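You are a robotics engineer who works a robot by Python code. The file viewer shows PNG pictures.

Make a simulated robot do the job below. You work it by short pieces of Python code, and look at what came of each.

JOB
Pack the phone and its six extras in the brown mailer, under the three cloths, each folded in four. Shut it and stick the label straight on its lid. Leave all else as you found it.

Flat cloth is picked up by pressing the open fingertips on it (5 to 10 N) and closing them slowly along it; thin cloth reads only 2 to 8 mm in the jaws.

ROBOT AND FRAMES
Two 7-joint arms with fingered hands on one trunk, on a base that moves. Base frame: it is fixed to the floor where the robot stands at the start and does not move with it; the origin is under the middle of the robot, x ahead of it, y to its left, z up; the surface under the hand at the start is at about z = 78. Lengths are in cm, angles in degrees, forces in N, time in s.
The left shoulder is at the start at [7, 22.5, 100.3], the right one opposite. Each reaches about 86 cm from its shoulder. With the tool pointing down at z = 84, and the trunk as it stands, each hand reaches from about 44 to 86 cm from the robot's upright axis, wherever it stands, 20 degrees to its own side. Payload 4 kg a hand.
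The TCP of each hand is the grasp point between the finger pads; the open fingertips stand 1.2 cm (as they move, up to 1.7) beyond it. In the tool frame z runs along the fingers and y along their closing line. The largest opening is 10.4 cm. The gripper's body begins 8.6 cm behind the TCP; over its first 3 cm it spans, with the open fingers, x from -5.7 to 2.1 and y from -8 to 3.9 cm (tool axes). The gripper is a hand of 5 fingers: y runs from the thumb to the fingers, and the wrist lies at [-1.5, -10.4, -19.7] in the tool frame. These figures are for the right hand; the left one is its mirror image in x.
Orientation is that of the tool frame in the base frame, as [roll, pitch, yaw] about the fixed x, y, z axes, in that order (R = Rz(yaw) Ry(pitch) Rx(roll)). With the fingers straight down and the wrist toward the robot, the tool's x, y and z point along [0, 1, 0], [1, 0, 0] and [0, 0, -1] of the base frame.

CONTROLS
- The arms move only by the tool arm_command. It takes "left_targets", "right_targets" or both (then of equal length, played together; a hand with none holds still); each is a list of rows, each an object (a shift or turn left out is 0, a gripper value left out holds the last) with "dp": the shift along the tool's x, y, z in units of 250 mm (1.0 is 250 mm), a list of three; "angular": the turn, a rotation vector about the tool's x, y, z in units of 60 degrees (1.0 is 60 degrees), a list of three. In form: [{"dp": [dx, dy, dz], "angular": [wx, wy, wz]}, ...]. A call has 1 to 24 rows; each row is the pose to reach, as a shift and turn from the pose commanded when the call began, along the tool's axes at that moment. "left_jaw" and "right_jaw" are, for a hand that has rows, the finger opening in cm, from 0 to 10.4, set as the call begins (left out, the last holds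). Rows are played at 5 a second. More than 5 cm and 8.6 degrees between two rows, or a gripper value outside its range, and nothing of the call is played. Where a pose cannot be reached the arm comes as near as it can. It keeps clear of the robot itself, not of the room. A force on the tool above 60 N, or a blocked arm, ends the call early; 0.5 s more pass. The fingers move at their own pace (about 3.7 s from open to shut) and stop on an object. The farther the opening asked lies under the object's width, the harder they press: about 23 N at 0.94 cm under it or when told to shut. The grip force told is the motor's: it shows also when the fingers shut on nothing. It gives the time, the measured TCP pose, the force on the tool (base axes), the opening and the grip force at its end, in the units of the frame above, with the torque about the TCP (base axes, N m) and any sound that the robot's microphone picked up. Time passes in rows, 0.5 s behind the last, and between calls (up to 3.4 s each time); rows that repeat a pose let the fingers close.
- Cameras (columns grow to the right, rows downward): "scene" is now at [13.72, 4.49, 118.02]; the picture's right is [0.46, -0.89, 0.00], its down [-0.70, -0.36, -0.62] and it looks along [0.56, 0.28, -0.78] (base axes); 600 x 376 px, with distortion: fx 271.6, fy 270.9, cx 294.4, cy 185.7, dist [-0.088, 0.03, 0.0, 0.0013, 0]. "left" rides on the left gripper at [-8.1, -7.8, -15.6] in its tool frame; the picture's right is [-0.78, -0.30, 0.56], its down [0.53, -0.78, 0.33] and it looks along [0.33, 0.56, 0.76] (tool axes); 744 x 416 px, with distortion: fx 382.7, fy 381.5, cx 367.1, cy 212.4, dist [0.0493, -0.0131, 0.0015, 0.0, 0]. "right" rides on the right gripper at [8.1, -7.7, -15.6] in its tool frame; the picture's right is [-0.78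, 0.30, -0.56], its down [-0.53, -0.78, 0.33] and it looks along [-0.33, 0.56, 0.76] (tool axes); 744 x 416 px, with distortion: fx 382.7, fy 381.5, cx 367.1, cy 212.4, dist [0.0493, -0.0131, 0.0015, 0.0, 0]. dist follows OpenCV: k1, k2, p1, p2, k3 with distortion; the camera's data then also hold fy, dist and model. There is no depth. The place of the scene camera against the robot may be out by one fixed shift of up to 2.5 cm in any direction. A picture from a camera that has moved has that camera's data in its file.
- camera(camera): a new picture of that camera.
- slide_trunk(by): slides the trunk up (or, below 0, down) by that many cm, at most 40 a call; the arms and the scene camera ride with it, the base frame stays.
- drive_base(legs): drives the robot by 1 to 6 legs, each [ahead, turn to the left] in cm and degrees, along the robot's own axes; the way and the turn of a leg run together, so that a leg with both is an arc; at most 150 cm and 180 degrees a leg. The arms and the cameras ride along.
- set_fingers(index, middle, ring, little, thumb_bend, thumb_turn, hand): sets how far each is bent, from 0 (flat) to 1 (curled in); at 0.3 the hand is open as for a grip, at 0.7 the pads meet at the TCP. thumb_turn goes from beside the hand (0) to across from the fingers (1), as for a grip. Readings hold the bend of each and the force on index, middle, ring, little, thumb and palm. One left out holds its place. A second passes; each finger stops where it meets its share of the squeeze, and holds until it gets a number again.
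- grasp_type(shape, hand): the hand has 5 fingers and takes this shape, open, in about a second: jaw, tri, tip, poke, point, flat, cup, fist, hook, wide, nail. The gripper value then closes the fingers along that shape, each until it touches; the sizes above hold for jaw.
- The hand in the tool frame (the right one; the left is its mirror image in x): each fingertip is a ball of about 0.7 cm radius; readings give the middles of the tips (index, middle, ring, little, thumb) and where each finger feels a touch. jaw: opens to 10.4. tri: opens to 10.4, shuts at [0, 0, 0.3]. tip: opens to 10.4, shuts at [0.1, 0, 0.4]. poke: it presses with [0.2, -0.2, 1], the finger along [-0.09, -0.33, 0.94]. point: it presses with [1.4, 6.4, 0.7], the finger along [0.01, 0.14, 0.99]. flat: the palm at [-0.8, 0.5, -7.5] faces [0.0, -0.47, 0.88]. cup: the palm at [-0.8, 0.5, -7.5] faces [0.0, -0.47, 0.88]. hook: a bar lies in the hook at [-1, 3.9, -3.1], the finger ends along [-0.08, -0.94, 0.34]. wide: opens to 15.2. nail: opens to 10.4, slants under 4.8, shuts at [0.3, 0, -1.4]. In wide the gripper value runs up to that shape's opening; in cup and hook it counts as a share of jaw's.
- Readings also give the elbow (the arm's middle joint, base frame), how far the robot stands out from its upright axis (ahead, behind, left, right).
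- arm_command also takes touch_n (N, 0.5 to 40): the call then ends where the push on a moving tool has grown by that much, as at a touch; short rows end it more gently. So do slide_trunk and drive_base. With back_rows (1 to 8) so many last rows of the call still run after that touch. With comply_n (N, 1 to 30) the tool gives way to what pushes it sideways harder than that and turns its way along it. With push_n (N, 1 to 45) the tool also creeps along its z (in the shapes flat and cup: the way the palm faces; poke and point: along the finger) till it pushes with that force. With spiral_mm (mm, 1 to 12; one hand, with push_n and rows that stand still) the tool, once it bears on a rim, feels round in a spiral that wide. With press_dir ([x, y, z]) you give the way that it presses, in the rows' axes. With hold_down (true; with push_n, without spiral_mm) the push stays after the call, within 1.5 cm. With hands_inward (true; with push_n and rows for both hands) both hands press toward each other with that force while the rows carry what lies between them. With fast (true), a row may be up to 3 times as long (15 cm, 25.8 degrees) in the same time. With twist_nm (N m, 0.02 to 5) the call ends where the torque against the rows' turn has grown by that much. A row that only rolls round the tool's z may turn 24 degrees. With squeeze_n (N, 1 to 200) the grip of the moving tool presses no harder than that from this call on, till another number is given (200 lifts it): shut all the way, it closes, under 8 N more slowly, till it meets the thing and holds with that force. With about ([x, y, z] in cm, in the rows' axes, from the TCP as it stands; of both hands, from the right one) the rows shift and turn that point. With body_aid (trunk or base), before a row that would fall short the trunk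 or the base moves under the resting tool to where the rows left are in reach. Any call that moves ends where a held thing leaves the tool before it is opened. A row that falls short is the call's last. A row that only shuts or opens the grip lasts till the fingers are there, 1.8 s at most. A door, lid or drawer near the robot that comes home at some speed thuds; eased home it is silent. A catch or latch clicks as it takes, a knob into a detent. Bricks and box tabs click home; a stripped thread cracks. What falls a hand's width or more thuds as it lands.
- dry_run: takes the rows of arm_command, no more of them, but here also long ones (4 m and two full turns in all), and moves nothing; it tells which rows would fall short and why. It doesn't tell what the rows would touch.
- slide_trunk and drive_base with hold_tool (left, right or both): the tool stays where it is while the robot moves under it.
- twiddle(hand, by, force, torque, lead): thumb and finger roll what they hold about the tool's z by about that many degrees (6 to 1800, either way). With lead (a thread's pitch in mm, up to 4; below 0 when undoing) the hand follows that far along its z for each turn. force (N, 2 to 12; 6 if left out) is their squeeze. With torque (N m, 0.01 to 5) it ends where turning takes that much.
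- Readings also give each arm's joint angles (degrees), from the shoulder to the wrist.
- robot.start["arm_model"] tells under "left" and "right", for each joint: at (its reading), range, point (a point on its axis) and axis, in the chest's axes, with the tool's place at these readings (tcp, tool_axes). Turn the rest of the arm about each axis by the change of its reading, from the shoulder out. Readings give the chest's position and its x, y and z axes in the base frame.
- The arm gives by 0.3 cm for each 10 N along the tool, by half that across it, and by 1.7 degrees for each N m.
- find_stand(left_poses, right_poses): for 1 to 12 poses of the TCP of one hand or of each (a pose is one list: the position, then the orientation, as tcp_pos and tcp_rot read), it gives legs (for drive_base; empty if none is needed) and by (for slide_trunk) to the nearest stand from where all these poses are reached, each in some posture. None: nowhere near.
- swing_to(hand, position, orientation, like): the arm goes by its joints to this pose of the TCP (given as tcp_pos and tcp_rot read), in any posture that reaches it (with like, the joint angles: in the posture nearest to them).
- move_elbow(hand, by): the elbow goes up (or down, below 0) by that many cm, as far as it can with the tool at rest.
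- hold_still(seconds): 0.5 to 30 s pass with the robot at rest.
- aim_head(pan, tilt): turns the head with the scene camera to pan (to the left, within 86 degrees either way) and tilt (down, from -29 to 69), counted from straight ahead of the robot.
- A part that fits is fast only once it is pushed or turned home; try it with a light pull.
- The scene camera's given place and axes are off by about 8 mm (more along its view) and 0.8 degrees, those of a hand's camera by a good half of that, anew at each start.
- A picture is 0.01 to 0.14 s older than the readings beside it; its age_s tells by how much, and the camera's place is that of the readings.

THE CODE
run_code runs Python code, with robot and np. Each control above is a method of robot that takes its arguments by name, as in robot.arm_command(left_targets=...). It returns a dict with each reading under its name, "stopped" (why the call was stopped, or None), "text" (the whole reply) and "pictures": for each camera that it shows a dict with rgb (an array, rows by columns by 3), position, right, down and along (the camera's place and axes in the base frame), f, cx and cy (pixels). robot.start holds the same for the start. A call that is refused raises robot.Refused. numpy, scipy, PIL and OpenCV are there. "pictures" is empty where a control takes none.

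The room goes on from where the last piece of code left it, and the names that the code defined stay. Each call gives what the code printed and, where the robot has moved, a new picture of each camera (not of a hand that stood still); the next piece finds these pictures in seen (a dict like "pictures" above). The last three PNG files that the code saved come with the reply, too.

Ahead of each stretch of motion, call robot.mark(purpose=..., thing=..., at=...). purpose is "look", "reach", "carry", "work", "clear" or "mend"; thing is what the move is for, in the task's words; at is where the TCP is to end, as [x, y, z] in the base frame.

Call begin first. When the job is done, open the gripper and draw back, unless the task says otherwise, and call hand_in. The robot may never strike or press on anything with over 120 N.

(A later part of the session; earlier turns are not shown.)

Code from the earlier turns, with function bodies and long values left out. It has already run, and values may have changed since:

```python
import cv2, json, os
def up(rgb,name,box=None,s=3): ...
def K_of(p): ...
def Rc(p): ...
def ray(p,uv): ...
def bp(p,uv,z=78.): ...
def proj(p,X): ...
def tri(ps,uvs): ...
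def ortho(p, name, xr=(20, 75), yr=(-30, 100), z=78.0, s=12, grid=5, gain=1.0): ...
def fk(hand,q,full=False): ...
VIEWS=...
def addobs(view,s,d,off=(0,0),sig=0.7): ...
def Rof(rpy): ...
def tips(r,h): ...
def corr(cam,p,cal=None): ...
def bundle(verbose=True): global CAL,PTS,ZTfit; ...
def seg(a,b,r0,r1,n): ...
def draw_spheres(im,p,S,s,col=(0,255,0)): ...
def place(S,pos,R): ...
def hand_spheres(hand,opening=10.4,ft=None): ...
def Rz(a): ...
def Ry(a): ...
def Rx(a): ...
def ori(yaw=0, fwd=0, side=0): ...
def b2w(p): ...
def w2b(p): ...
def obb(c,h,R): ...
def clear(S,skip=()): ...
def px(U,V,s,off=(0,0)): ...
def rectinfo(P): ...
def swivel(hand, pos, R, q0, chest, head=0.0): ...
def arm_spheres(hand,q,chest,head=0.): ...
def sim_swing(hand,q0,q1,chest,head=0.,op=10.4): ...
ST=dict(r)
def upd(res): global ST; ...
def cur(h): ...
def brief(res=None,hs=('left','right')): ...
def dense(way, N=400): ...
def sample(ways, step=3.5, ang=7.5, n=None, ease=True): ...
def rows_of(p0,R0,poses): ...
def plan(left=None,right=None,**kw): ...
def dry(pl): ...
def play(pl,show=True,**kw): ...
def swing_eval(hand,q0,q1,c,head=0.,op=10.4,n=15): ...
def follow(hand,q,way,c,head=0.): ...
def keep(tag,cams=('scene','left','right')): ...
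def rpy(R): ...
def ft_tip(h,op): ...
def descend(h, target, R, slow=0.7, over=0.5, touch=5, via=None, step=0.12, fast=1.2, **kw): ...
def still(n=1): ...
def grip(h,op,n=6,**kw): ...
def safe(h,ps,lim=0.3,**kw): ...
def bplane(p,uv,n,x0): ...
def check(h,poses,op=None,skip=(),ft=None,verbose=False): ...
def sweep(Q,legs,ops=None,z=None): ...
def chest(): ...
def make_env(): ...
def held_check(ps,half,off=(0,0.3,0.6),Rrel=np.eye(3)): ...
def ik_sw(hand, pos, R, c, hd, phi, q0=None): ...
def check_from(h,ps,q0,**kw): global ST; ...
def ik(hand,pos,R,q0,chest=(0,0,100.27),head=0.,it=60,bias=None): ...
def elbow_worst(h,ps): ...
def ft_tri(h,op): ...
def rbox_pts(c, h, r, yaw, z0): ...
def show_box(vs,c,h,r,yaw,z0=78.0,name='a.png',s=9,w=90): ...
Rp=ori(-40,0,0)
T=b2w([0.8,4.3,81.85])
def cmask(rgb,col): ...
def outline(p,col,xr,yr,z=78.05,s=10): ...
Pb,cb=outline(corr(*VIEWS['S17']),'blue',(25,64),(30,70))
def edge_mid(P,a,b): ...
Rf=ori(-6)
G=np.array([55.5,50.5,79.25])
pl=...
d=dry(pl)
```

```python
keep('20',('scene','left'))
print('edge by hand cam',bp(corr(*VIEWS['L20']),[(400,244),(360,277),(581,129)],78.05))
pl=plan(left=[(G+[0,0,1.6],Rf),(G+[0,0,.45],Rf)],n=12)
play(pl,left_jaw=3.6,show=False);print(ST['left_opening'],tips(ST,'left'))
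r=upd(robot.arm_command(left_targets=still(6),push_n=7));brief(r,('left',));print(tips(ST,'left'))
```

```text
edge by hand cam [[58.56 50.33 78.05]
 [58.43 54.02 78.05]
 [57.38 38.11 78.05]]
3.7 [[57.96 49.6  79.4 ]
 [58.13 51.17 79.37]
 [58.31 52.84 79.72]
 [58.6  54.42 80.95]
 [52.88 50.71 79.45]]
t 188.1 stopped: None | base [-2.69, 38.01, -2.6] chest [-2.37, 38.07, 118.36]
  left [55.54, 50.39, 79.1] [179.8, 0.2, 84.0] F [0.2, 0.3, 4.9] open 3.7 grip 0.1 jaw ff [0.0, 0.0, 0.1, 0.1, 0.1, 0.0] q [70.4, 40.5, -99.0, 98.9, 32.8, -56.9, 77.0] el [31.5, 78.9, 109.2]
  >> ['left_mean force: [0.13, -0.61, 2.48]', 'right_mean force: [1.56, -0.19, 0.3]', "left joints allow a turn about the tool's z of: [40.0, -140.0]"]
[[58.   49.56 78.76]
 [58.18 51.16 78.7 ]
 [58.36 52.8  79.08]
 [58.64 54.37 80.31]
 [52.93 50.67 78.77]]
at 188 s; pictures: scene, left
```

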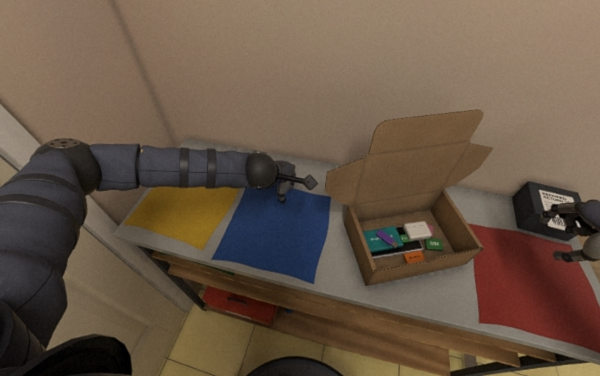

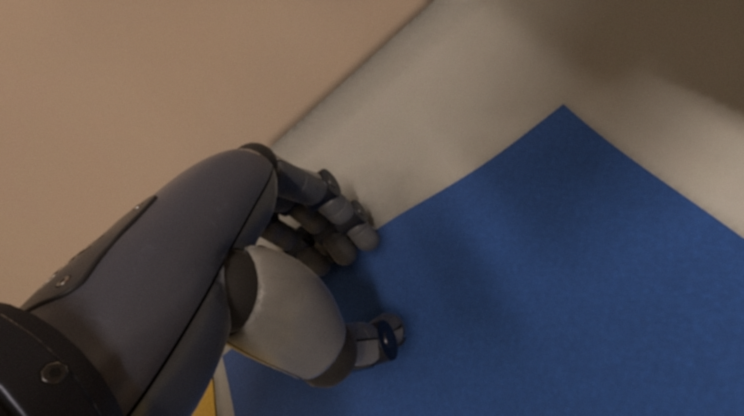

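```python
r=upd(robot.arm_command(left_targets=still(5),push_n=9));brief(r,('left',));print(tips(ST,'left')[[0,1,4]])
r=upd(robot.arm_command(left_targets=still(12),push_n=8,left_jaw=0,squeeze_n=7.5));brief(r,('left',));print(tips(ST,'left')[[0,1,4]])
```

```text
t 189.6 stopped: None | base [-2.69, 38.01, -2.6] chest [-2.47, 38.08, 118.36]
  left [55.54, 50.38, 79.12] [179.5, 0.3, 84.0] F [-0.8, 1.1, 9.8] open 3.48 grip 0.2 jaw ff [0.0, 0.1, 0.0, 0.0, 0.0, 0.0] q [70.2, 40.5, -98.8, 98.9, 32.3, -56.8, 77.2] el [31.5, 78.9, 109.2]
  >> ['left_mean force: [-0.17, 0.46, 8.08]', 'right_mean force: [1.61, -0.04, 0.38]', "left joints allow a turn about the tool's z of: [40.0, -150.0]"]
[[58.   49.55 78.8 ]
 [58.18 51.15 78.73]
 [52.93 50.66 78.78]]
t 193.8 stopped: None | base [-2.69, 38.01, -2.6] chest [-2.42, 38.07, 118.36]
  left [55.57, 50.33, 79.16] [179.9, 0.3, 84.0] F [-0.5, 0.2, 7.6] open 0.0 grip 7.9 jaw ff [0.0, 0.0, 0.0, 0.0, 1.4, 0.0] q [70.4, 40.4, -98.7, 98.7, 33.0, -56.9, 76.7] el [31.5, 78.8, 109.19]
  >> ['left_mean force: [-0.55, 0.2, 8.0]', 'left_touch: [-, -, -, -, [-0.31, -1.27, 1.29]]', 'right_mean force: [1.74, -0.15, -0.04]', "left joints allow a turn about the tool's z of: [40.0, -150.0]"]
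[[56.05 49.66 78.65]
 [56.18 51.36 78.72]
 [54.73 50.38 78.75]]
at 194 s; pictures: scene, left
```

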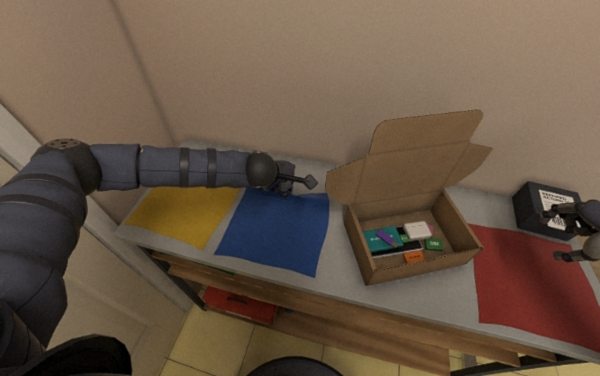

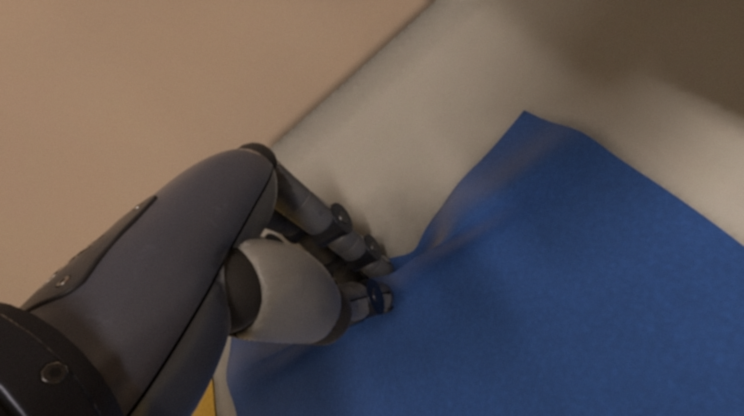

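```python
up(seen['left']['rgb'],'a.png',box=(200,80,660,416),s=3)
robot.mark(purpose="work",thing="blue cloth, first fold",at=[36.5,51.6,79.8])
p0,R0=cur('left');ax=np.array([-np.cos(np.radians(3.2)),np.sin(np.radians(3.2)),0])
pl=plan(left=[(p0+ax*.8+[0,0,2.2],Rf),(p0+ax*3.5+[0,0,5.8],Rf),(p0+ax*8+[0,0,8.3],Rf)],step=1.6)
safe('left',pl['left'],op=0);elbow_worst('left',pl['left'])
play(pl,squeeze_n=14)
```

```text
left 9 rows; hand (1.07, 'wingL5', 56, 0) arm (1.07, 'wingL5', 17, 0) ikerr 0.02 q [ 77.  49. -97. 123.  36. -72.  81.] elbow [ 29.  83. 113.]
worst elbow (5.32, 'handle', 7, 8, np.float64(34.3))
t 196.1 stopped: None | base [-2.69, 38.01, -2.6] chest [-2.32, 38.09, 118.44]
  left [47.54, 50.9, 87.08] [-179.8, -0.2, 84.1] F [2.1, 0.1, -0.7] open 0.0 grip 13.9 jaw ff [0.0, 0.0, 0.0, 0.0, 0.0, 0.0] q [75.6, 49.3, -96.5, 122.5, 35.7, -72.0, 81.2] el [29.2, 82.8, 112.5]
  >> ["left joints allow a turn about the tool's z of: [230.0, -100.0]"]
at 196 s; pictures: scene, left, a.png
```

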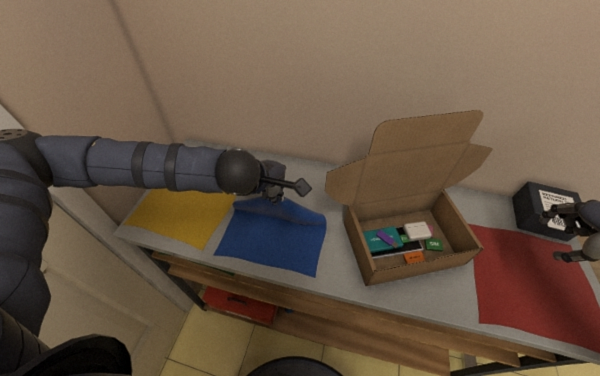

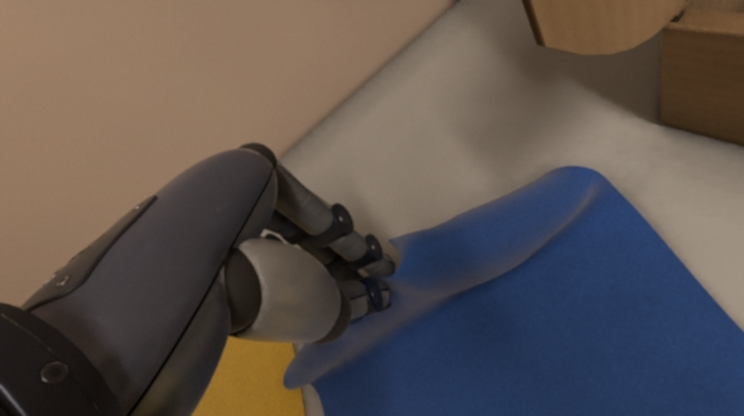

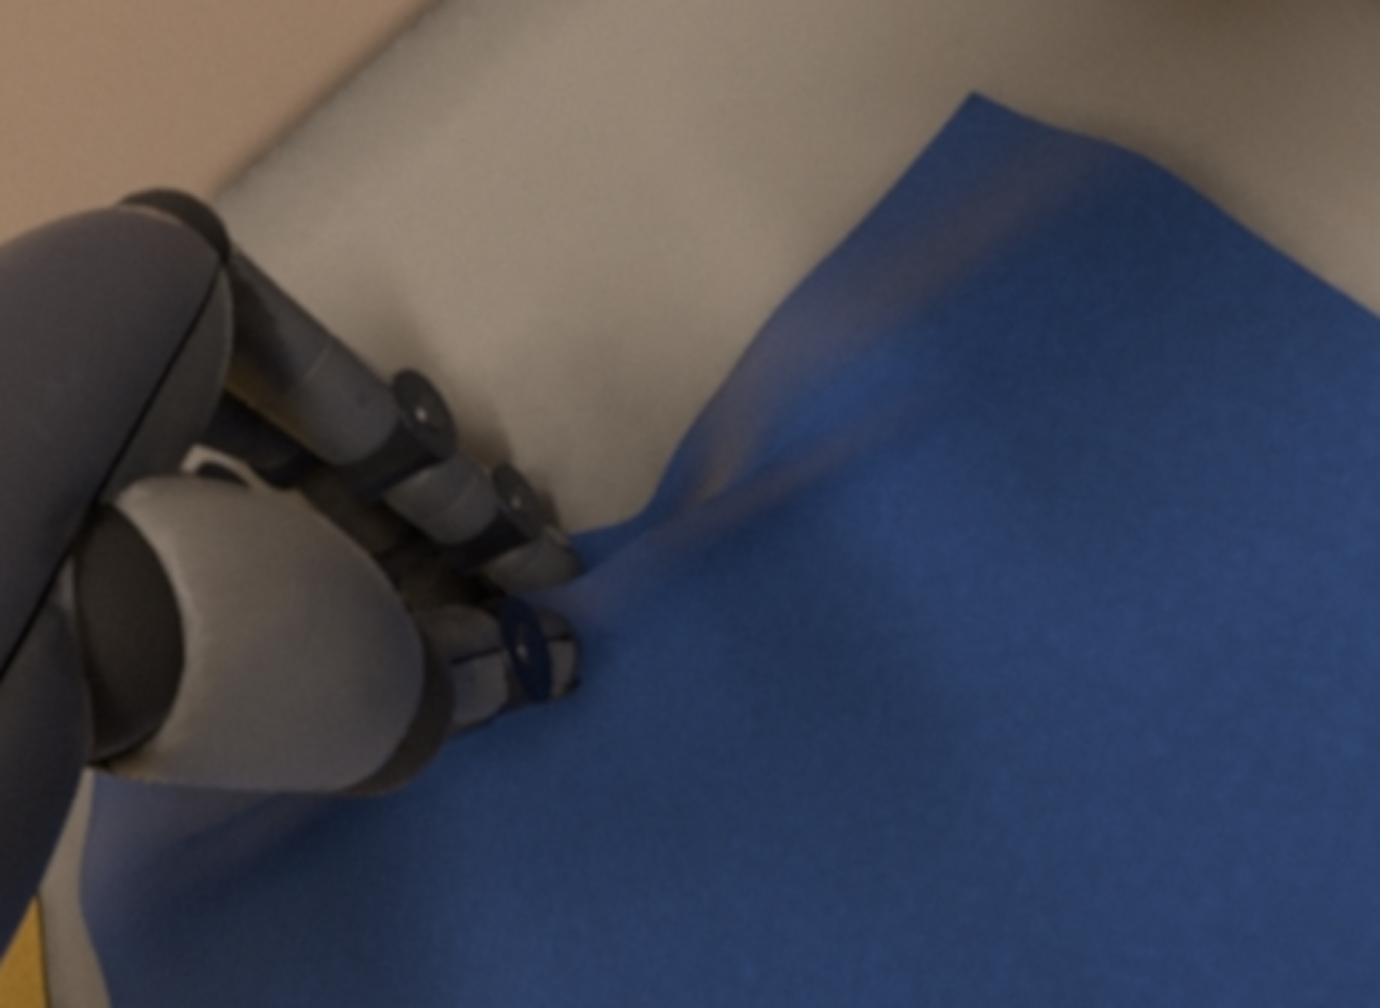

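```python
keep('21',('scene','left'))
def upg(rgb,name,box=None,s=3,g=1.5): up(np.clip(rgb*g,0,255).astype(np.uint8),name,box,s)
upg(seen['scene']['rgb'],'a.png',box=(190,150,360,300),s=8,g=1.9)
upg(seen['left']['rgb'],'b.png',box=(240,120,744,416),s=3.4,g=1.7)
```

```text
at 196 s; pictures: a.png, b.png
```

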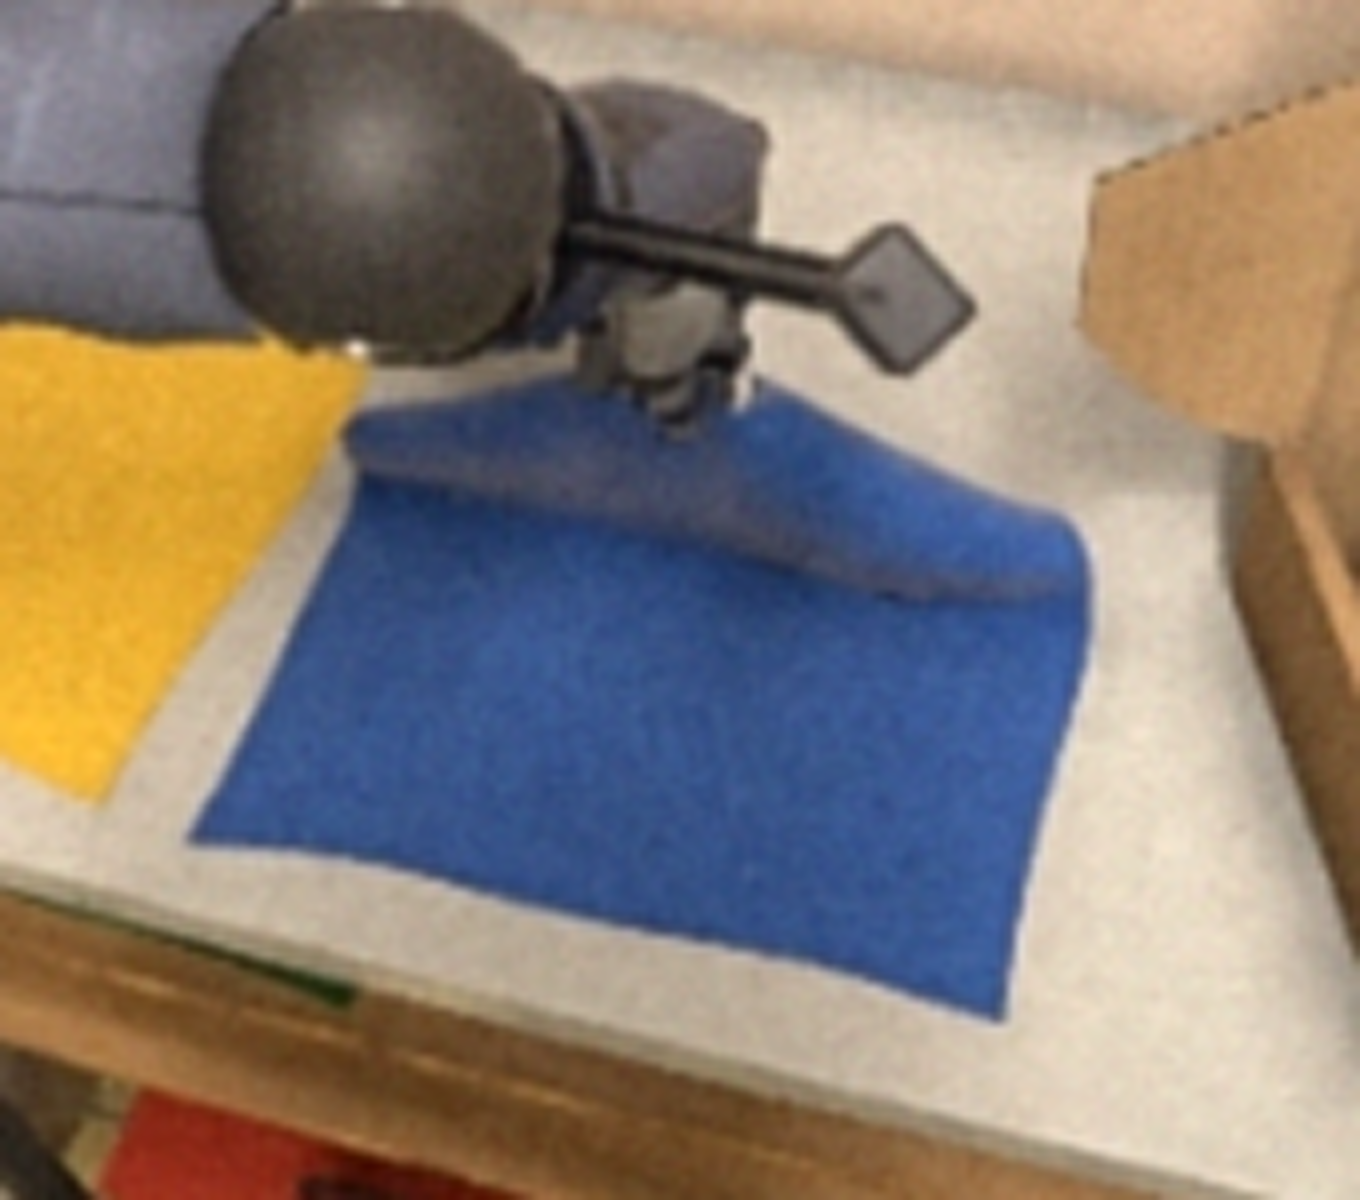

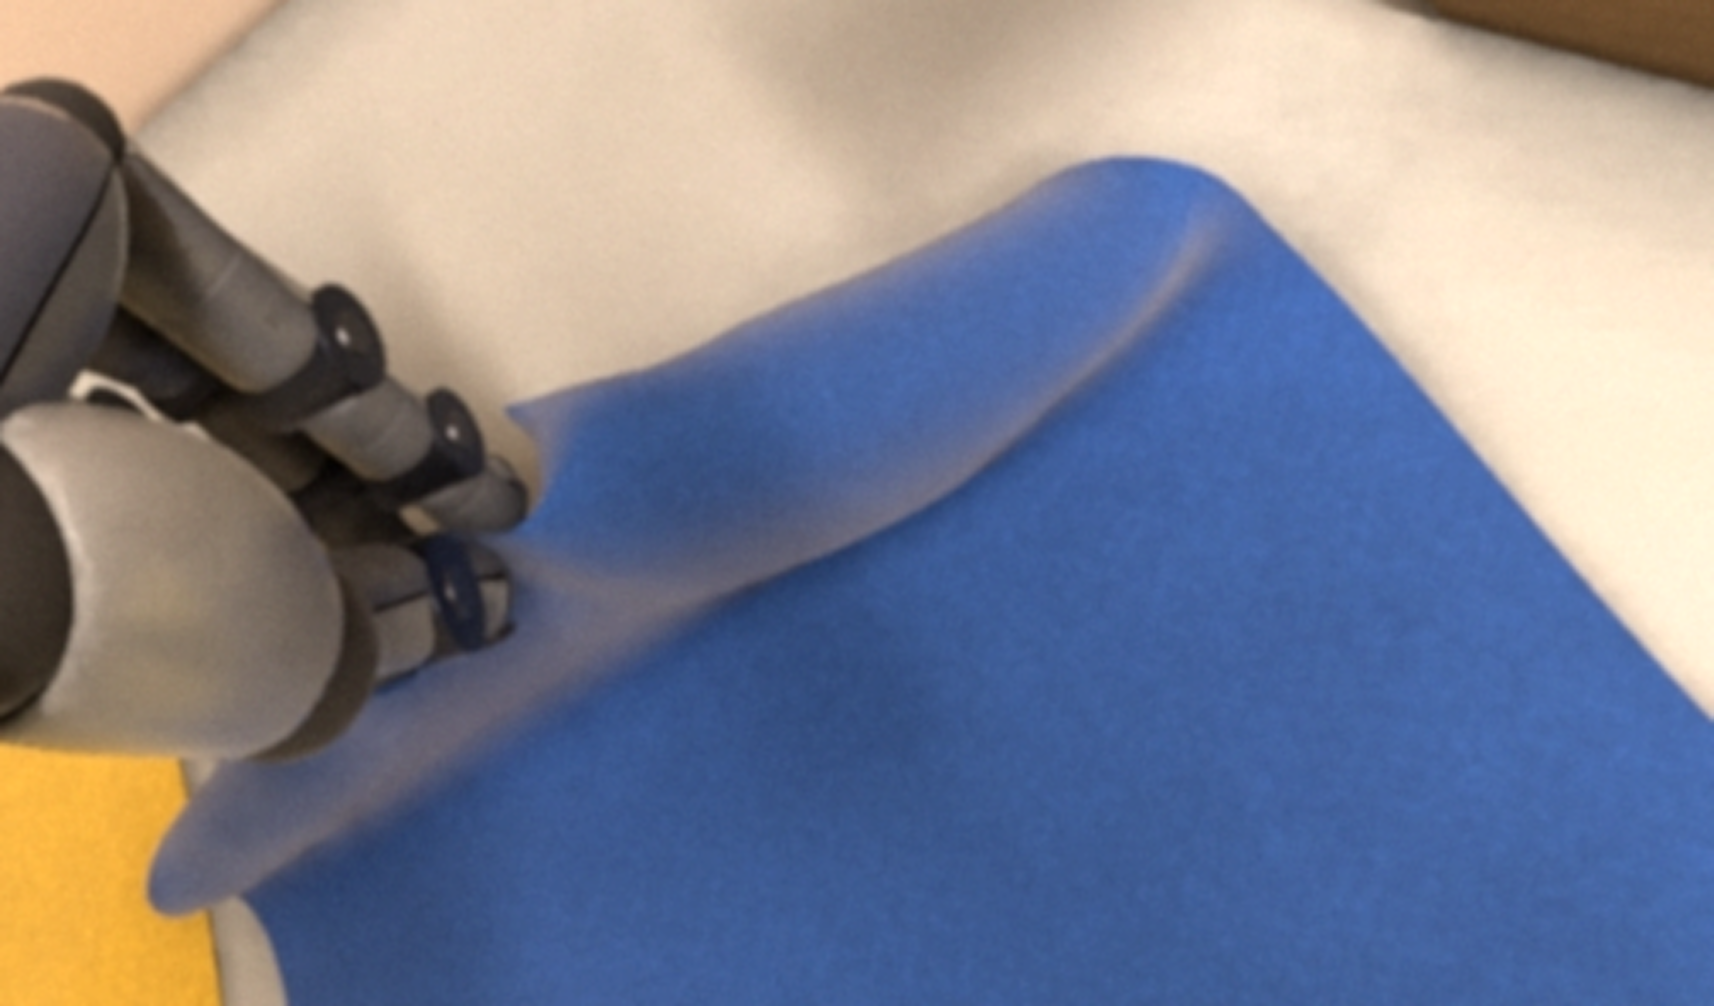

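```python
robot.mark(purpose="mend",thing="blue cloth",at=[57.2,50.3,79.7])
pl=plan(left=[(p0+ax*3+[0,0,5.3],Rf),(p0+ax*-.5+[0,0,2],Rf),(p0+ax*-1.4+[0,0,.5],Rf)],step=2)
play(pl,show=False)
grip('left',3.2,n=4)
p1,_=cur('left')
Rl=ori(-93)
pl=plan(left=[(p1+[0,0,2.5],Rf),([57.5,48,85],ori(-50)),([56.5,44,84.5],Rl)],right=[([38,12,94],ori(45,8)),([35,30,91.5],ori(75,3)),([35,40,85],ori(87))],step=4)
safe('left',pl['left'],op=3.2);safe('right',pl['right'],ft=ft_tip('right',5));elbow_worst('left',pl['left']);d=dry(pl);assert 'every row is in reach' in d['text']
robot.mark(purpose="reach",thing="blue cloth's two right corners",at=[35,42,79.2])
play(pl)
upd(robot.grasp_type(shape='jaw',hand='right'))
```

```text
t 199.7 stopped: None | base [-2.69, 38.01, -2.6] chest [-2.33, 38.09, 118.43]
  left [56.96, 50.23, 79.65] [-179.9, 0.2, 84.1] F [-0.5, 0.5, 0.1] open 3.36 grip 0.1 jaw ff [0.1, 0.0, 0.0, 0.2, 0.0, 0.0] q [70.6, 39.3, -97.4, 96.1, 35.0, -56.6, 74.2] el [31.9, 78.3, 109.3]
  >> ['left_mean force: [-0.45, 0.53, 0.16]', 'right_mean force: [0.95, 0.08, -1.12]', "left joints allow a turn about the tool's z of: [40.0, -150.0]"]
left 14 rows; hand (0.68, 'wingL5', 56, 0) arm (0.68, 'wingL5', 17, 0) ikerr 0 q [ 76.  30. -92.  69. 115. -57. -63.] elbow [ 35.  74. 111.]
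right 14 rows; hand (2.63, 'sideL', 55, 10) arm (8.91, 'wingL4', 16, 13) ikerr 10.24 q [-64. 145.  40. 129.  75.  -6.   8.] elbow [ 28.  -4. 129.]
Traceback (most recent call last):
  File "code79", line 9, in <module>
    safe('left',pl['left'],op=3.2);safe('right',pl['right'],ft=ft_tip('right',5));elbow_worst('left',pl['left']);d=dry(pl);assert 'every row is in reach' in d['text']
                                   ~~~~^^^^^^^^^^^^^^^^^^^^^^^^^^^^^^^^^^^^^^^^^^
  File "code20", line 3, in safe
    a,b,e=check(h,ps,**kw); assert a>lim and b>lim and e<0.3,'unsafe'
                                   ^^^^^^^^^^^^^^^^^^^^^^^^^
AssertionError: unsafe
at 200 s; pictures: scene, left
```

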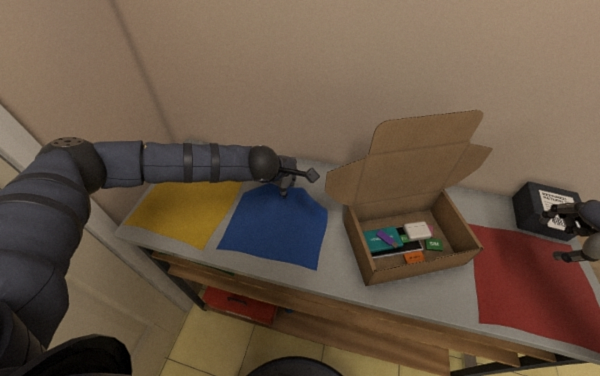

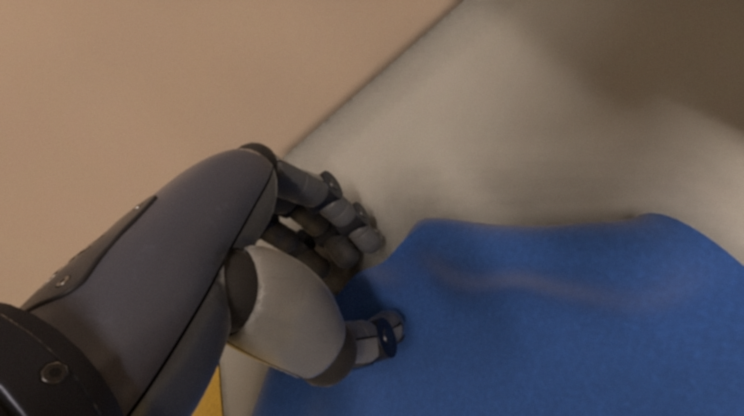

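```python
keep('22',('scene','left'))
upg(seen['scene']['rgb'],'a.png',box=(190,150,360,300),s=8,g=1.9)
upg(seen['left']['rgb'],'b.png',box=(240,150,744,416),s=3.4,g=1.9)
ortho(corr(*VIEWS['S22']),'c.png',xr=(26,68),yr=(26,76),z=78.3,s=24,grid=2,gain=1.7)
```

```text
at 200 s; pictures: a.png, b.png, c.png
```

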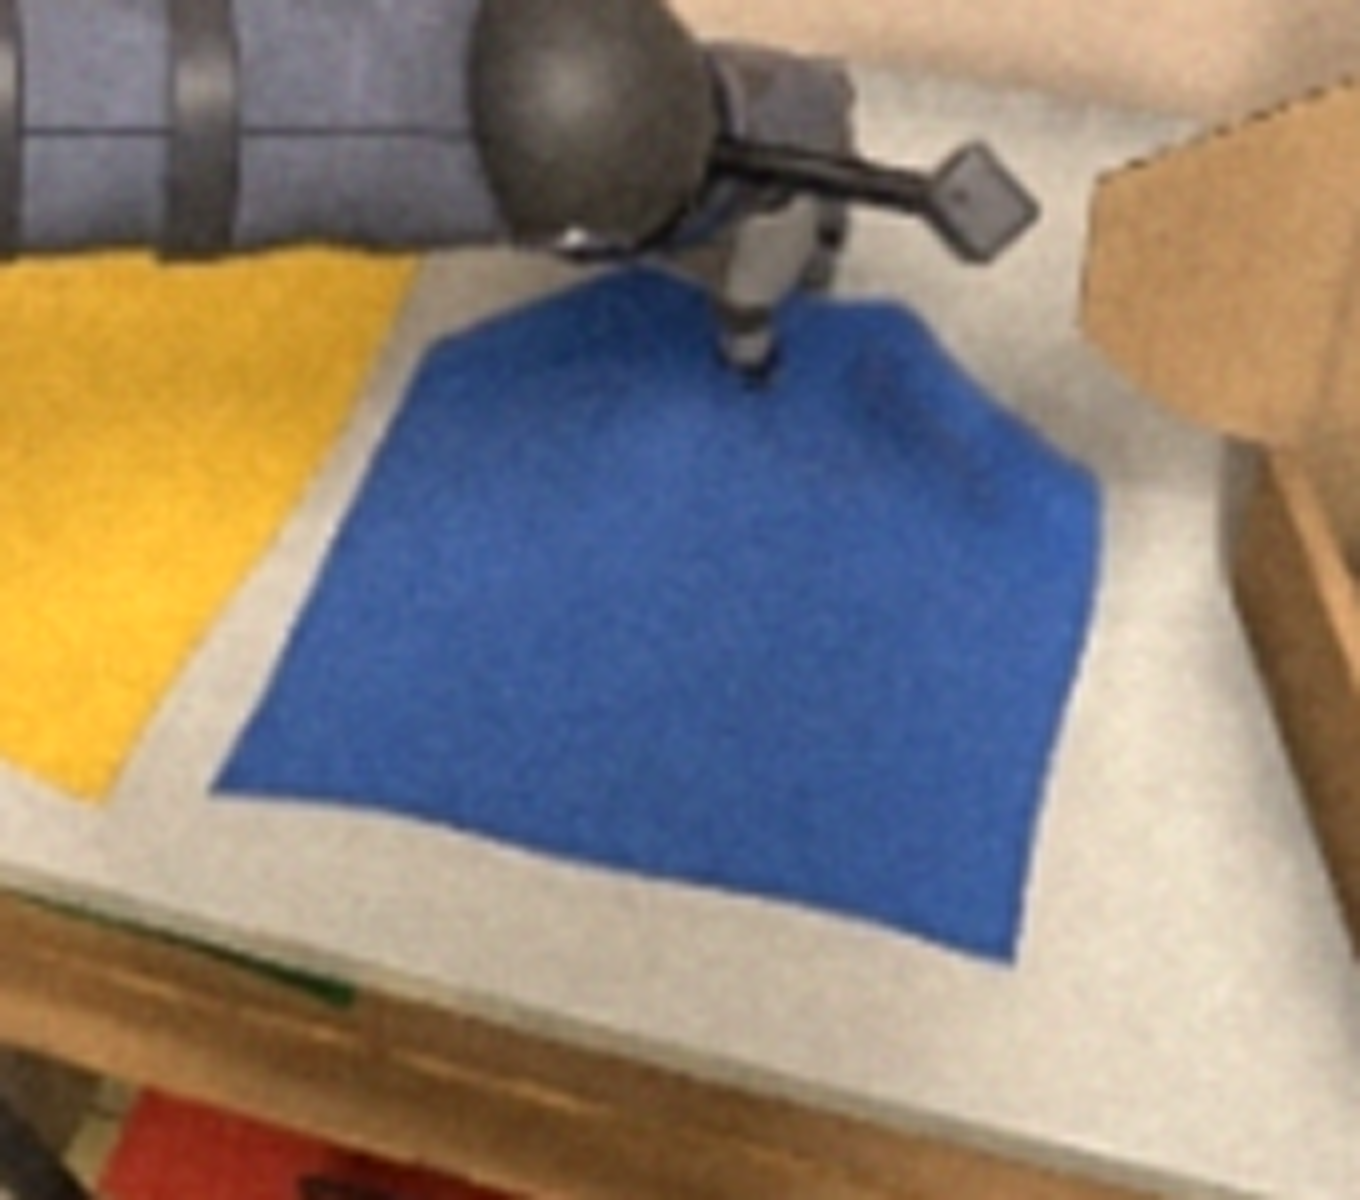

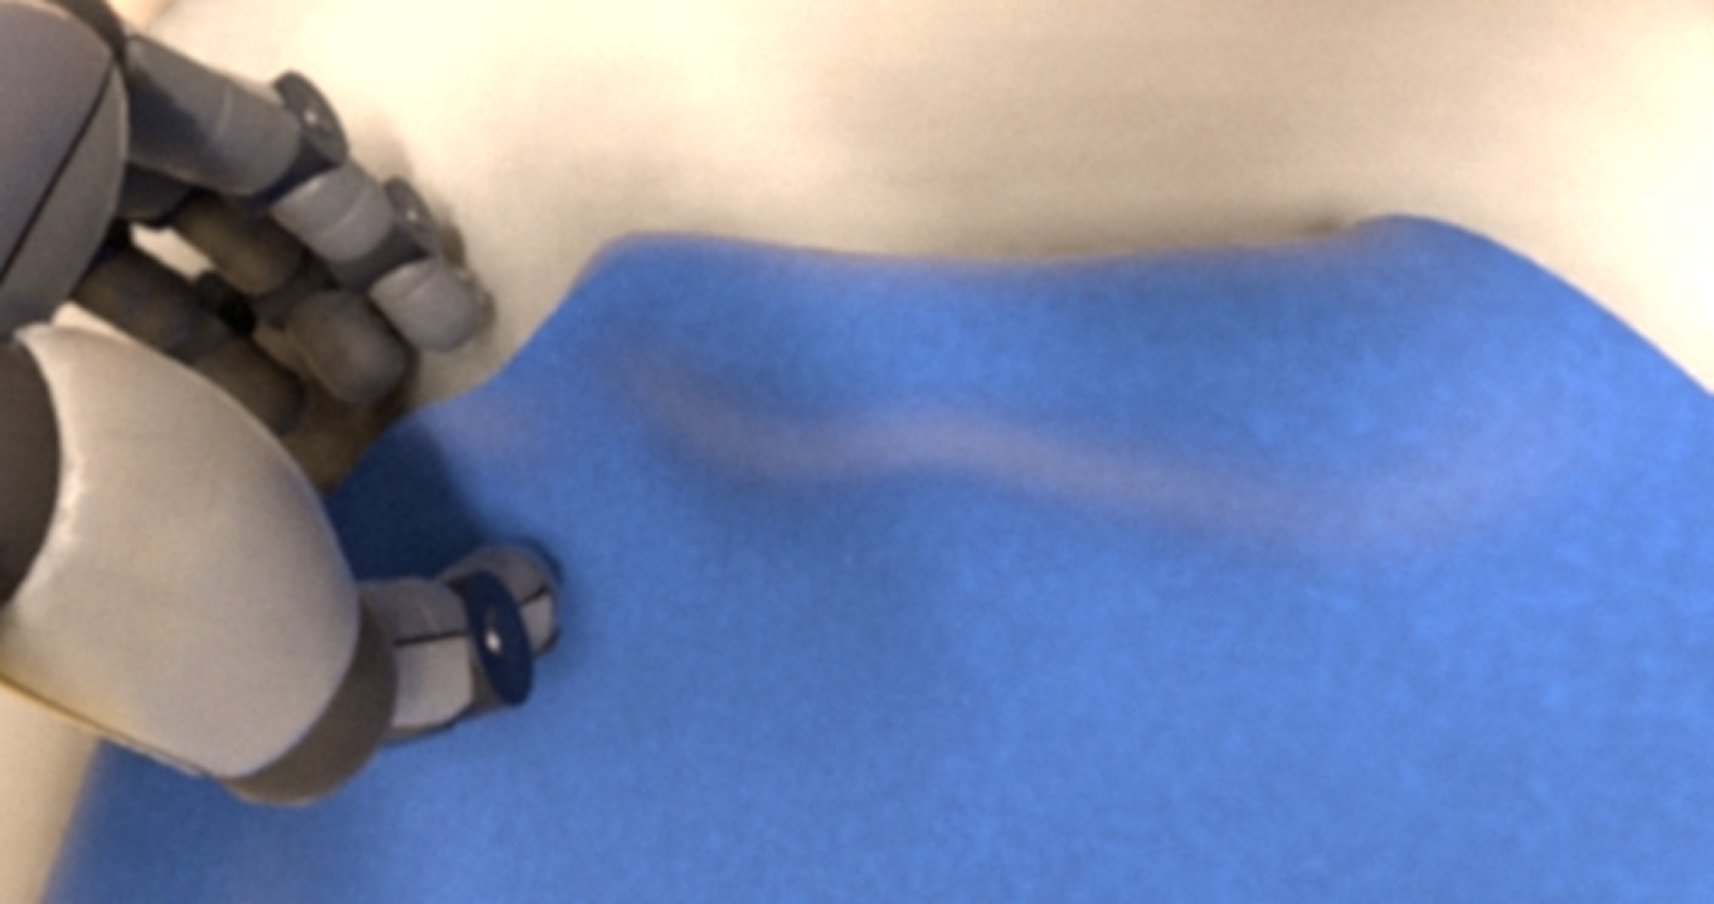

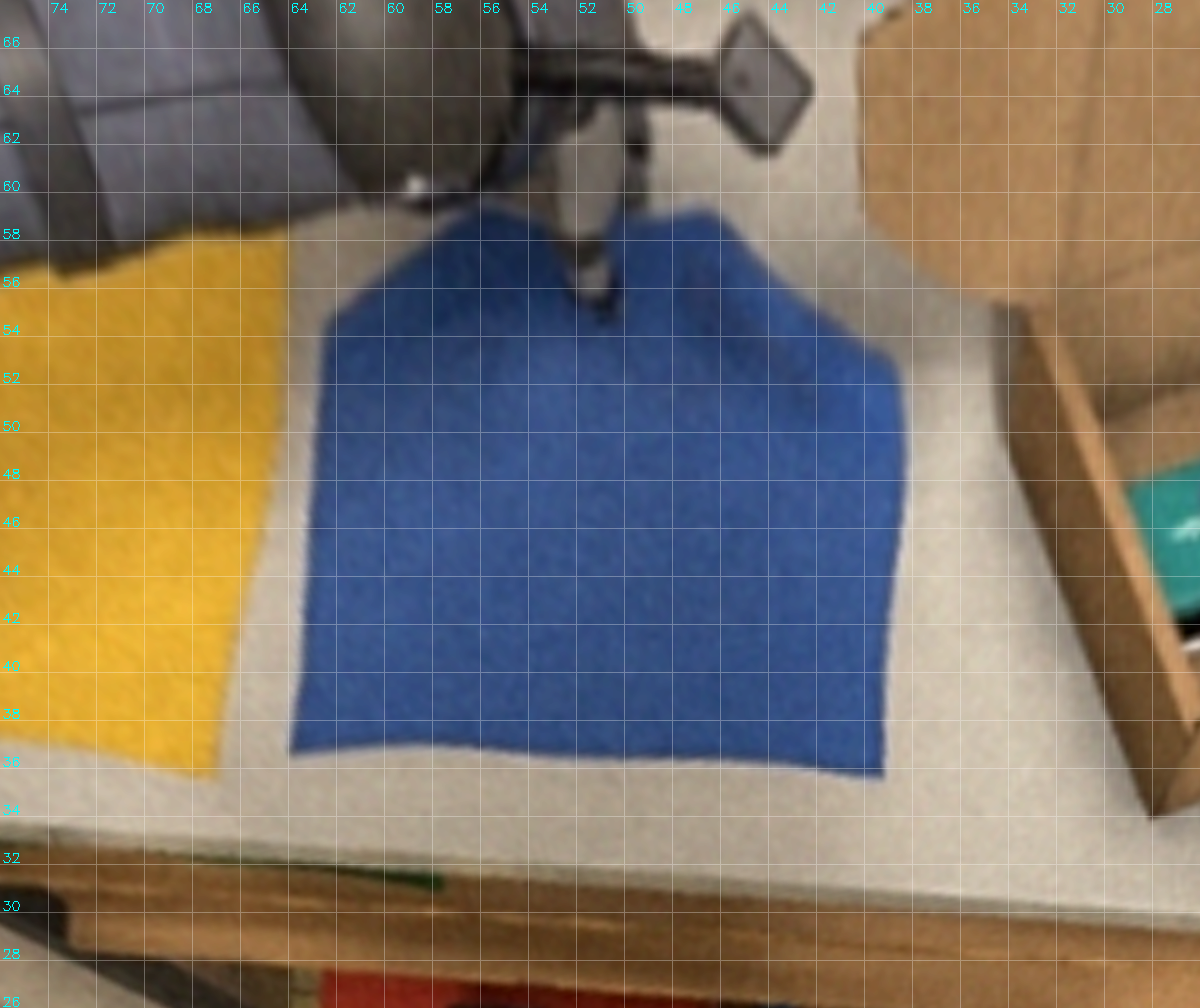

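```python
robot.mark(purpose="reach",thing="blue cloth's two near corners",at=[38.8,62.4,79.2])
upd(robot.slide_trunk(by=8));brief()
S=robot.camera(camera='scene')['pictures']['scene'];VIEWS['S23']=('scene',S)
Pb,cb=outline(corr('scene',S),'blue',(25,66),(30,70))
def hands_gap(pl,ops=(3,3)):
    w=(1e9,)
    for i,((pa,Ra),(pb,Rb_)) in enumerate(zip(pl['left'],pl['right'])):
        A=place(hand_spheres('left',ops[0]),pa,Ra);B=place(hand_spheres('right',ops[1]),pb,Rb_)
        D=np.linalg.norm(A[:,None,:3]-B[None,:,:3],axis=2)-A[:,None,3]-B[None,:,3];k=np.unravel_index(D.argmin(),D.shape)
        w=min(w,(round(float(D.min()),2),i,int(k[0]),int(k[1])))
    print('hands gap',w);return w[0]
Rl=ori(-12);Rr=ori(8)
GL=np.array([38.8,62.3,79.2]);GR=np.array([38.1,40.9,79.2])
pl=plan(left=[([49,58,87.5],ori(-10)),(GL+[0.5,0,5],Rl)],right=[([42,10,99],ori(15,8)),([40,26,94],ori(15,2)),([38,37,90],ori(10)),(GR+[0,0,5],Rr)],step=4)
check('left',pl['left'],op=3.2);check('right',pl['right'],op=5,verbose=True);elbow_worst('left',pl['left']);hands_gap(pl);d=dry(pl)
```

```text
t 201.3 stopped: None | base [-2.69, 38.01, -2.6] chest [-2.29, 38.07, 126.41]
  left [56.99, 50.19, 87.52] [-179.9, 0.2, 84.1] F [0.1, 0.2, -0.6] open 3.36 grip 0.1 jaw ff [0.1, 0.0, 0.0, 0.0, 0.1, 0.0] q [71.4, 39.1, -98.6, 96.0, 35.2, -56.1, 74.9] el [32.1, 78.2, 117.6]
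  right [42.06, -3.06, 102.93] [164.9, -0.1, 100.0] F [0.3, 0.3, -0.2] open 5.04 grip 0.1 tip ff [0.0, 0.1, 0.0, 0.1, 0.1, 0.1] q [-29.2, 66.6, 28.8, 124.3, 62.8, -47.8, 11.3] el [-2.4, -15.1, 114.9]
blue area 501.9 rect [47.8 50.9 25.  22.9 87.5] {'NR': array([35.85, 39.45]), 'NL': array([36.95, 63.85]), 'FL': array([55.05, 61.85]), 'FR': array([52.95, 38.85])}
left 14 rows; hand (3.58, 'wingL5', 56, 0) arm (3.18, 'wallL', 5, 13) ikerr 0.02 q [  59.   71. -105.  125.   10.  -48.   81.] elbow [ 18.  90. 120.]
0 [ 42.06  -1.21 102.38] (15.16, 'wingR4', 23, 0) (25.63, 'lid', 16, 0) [-27.  69.  24. 126.  60. -48.  16.] 0.0
1 [ 42.05   2.48 101.28] (13.45, 'lid', 19, 1) (23.27, 'lid', 16, 1) [-20.  74.  11. 129.  54. -47.  25.] 0.0
2 [ 42.03   6.17 100.17] (11.76, 'lid', 19, 2) (21.24, 'lid', 16, 2) [ -1.  75. -10. 131.  48. -50.  32.] 0.01
3 [42.    9.86 99.04] (10.37, 'lid', 19, 3) (19.54, 'lid', 16, 3) [  9.  66. -19. 132.  43. -60.  33.] 0.0
4 [41.82 13.55 97.92] (9.14, 'lid', 19, 4) (18.04, 'lid', 16, 4) [ 15.  57. -25. 133.  38. -69.  34.] 0.01
5 [41.4  17.21 96.8 ] (8.15, 'lid', 19, 5) (16.82, 'lid', 16, 5) [ 18.  50. -31. 134.  32. -76.  36.] 0.0
6 [40.83 20.85 95.67] (7.31, 'lid', 19, 6) (15.77, 'lid', 16, 6) [ 20.  43. -37. 134.  26. -82.  38.] 0.0
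7 [40.24 24.48 94.51] (6.53, 'lid', 19, 7) (14.81, 'lid', 16, 7) [ 22.  36. -42. 133.  20. -86.  40.] 0.0
8 [39.62 28.11 93.35] (5.59, 'sideL', 55, 8) (13.92, 'lid', 16, 8) [ 23.  30. -48. 131.  15. -89.  42.] 0.0
9 [38.82 31.73 92.31] (4.45, 'sideL', 31, 9) (13.33, 'lid', 16, 9) [ 23.  24. -52. 128.   8. -93.  44.] 0.0
10 [38.14 35.29 91.  ] (3.83, 'sideL', 39, 10) (13.08, 'wingL3', 16, 10) [ 23.  17. -57. 124.   2. -95.  48.] 0.0
11 [38.   38.34 88.71] (3.87, 'wingL5', 27, 11) (11.91, 'wingL5', 16, 11) [ 22.  13. -60. 118.  -3. -94.  51.] 0.0
12 [38.06 40.35 85.43] (3.91, 'wingL4', 35, 12) (11.27, 'wingL5', 16, 12) [ 20.  11. -63. 112.  -6. -89.  53.] 0.0
13 [38.1 40.9 84.2] (4.1, 'wingL3', 43, 13) (11.18, 'wingL5', 16, 13) [ 20.  10. -64. 110.  -8. -87.  54.] 0.0
right 14 rows; hand (3.83, 'sideL', 39, 10) arm (11.18, 'wingL5', 16, 13) ikerr 0.01 q [ 20.  10. -64. 110.  -8. -87.  54.] elbow [15. 11. 96.]
worst elbow (3.13, 'wallL', 9, 13, np.float64(33.1))
hands gap (3.71, 13, 56, 56)
dry: every row is in reach
left fingertips at the last pose, as now bent (base frame): [[41.4, 61.3, 83.9], [41.7, 62.9, 83.9], [42.2, 64.6, 84.3], [42.7, 65.9, 85.5], [36.9, 62.9, 84.0]]
right fingertips at the last pose, as now bent (base frame): [[41.1, 41.4, 83.9], [37.7, 40.0, 89.0], [37.6, 38.4, 89.8], [37.6, 37.2, 90.5], [34.6, 40.5, 84.0]]
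at 201 s; pictures: scene, right, left
```

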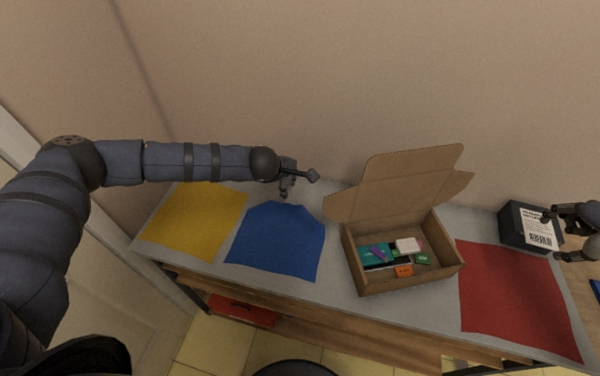

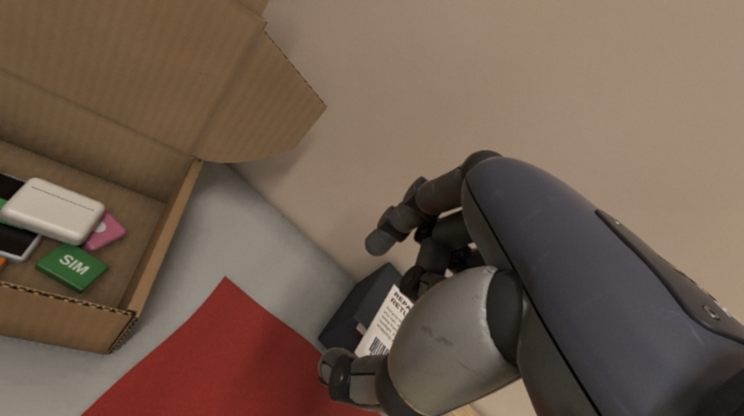

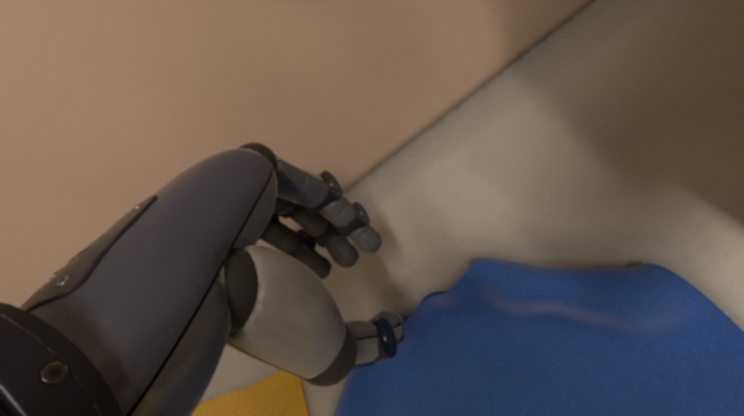

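```python
GL=np.array([39.8,62.4,79.2]);GR=np.array([38.8,40.9,79.2])
upd(robot.move_elbow(hand='left',by=-8))
upd(robot.grasp_type(shape='jaw',hand='right'))
pl=plan(left=[([49,58,86],ori(-10)),(GL+[0.3,0,3],Rl)],right=[([42,10,99],ori(15,8)),([40,26,94],ori(15,2)),([38.5,37,89.5],ori(10)),(GR+[0,0,3],Rr)],step=3.7)
safe('left',pl['left'],op=3.2);safe('right',pl['right'],op=8);hands_gap(pl);d=dry(pl);assert 'every row is in reach' in d['text']
play(pl,right_jaw=3.2)
```

```text
left 15 rows; hand (3.57, 'wingL5', 56, 0) arm (3.57, 'wingL5', 17, 0) ikerr 0.01 q [ 30.  68. -73. 121.  13. -48.  69.] elbow [ 15.  90. 115.]
right 15 rows; hand (2.84, 'wingL4', 27, 12) arm (10.13, 'sideL', 16, 14) ikerr 0.01 q [ 19.  10. -64. 106.  -8. -83.  55.] elbow [15. 11. 96.]
hands gap (3.82, 14, 56, 56)
dry: every row is in reach
left fingertips at the last pose, as now bent (base frame): [[42.2, 61.4, 81.8], [42.6, 63.0, 81.8], [43.0, 64.7, 82.2], [43.5, 66.0, 83.4], [37.7, 62.9, 81.9]]
right fingertips at the last pose, as now bent (base frame): [[44.5, 42.4, 81.9], [44.1, 40.6, 81.8], [44.5, 38.9, 82.0], [44.3, 37.3, 83.7], [32.9, 40.1, 82.0]]
t 206.9 stopped: None | base [-2.69, 38.01, -2.6] chest [-2.31, 38.12, 126.4]
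  left [40.09, 62.48, 82.16] [179.7, 0.0, 77.9] F [1.0, -1.3, 0.2] open 3.36 grip 0.1 jaw ff [0.0, 0.0, 0.0, 0.0, 0.0, 0.0] q [27.7, 68.4, -70.7, 121.0, 12.7, -47.6, 67.8] el [14.3, 89.8, 114.4]
  right [38.81, 40.97, 82.21] [-179.8, 0.3, 98.1] F [1.7, 0.3, 0.1] open 3.19 grip 0.1 jaw ff [0.1, 0.1, 0.0, 0.0, 0.0, 0.1] q [18.6, 9.3, -62.4, 105.7, -8.5, -83.7, 53.2] el [14.7, 11.1, 95.6]
  >> ["left joints allow a turn about the tool's z of: [30.0, -120.0]", "right joints allow a turn about the tool's z of: [40.0, -240.0]"]
at 207 s; pictures: scene, right, left
```

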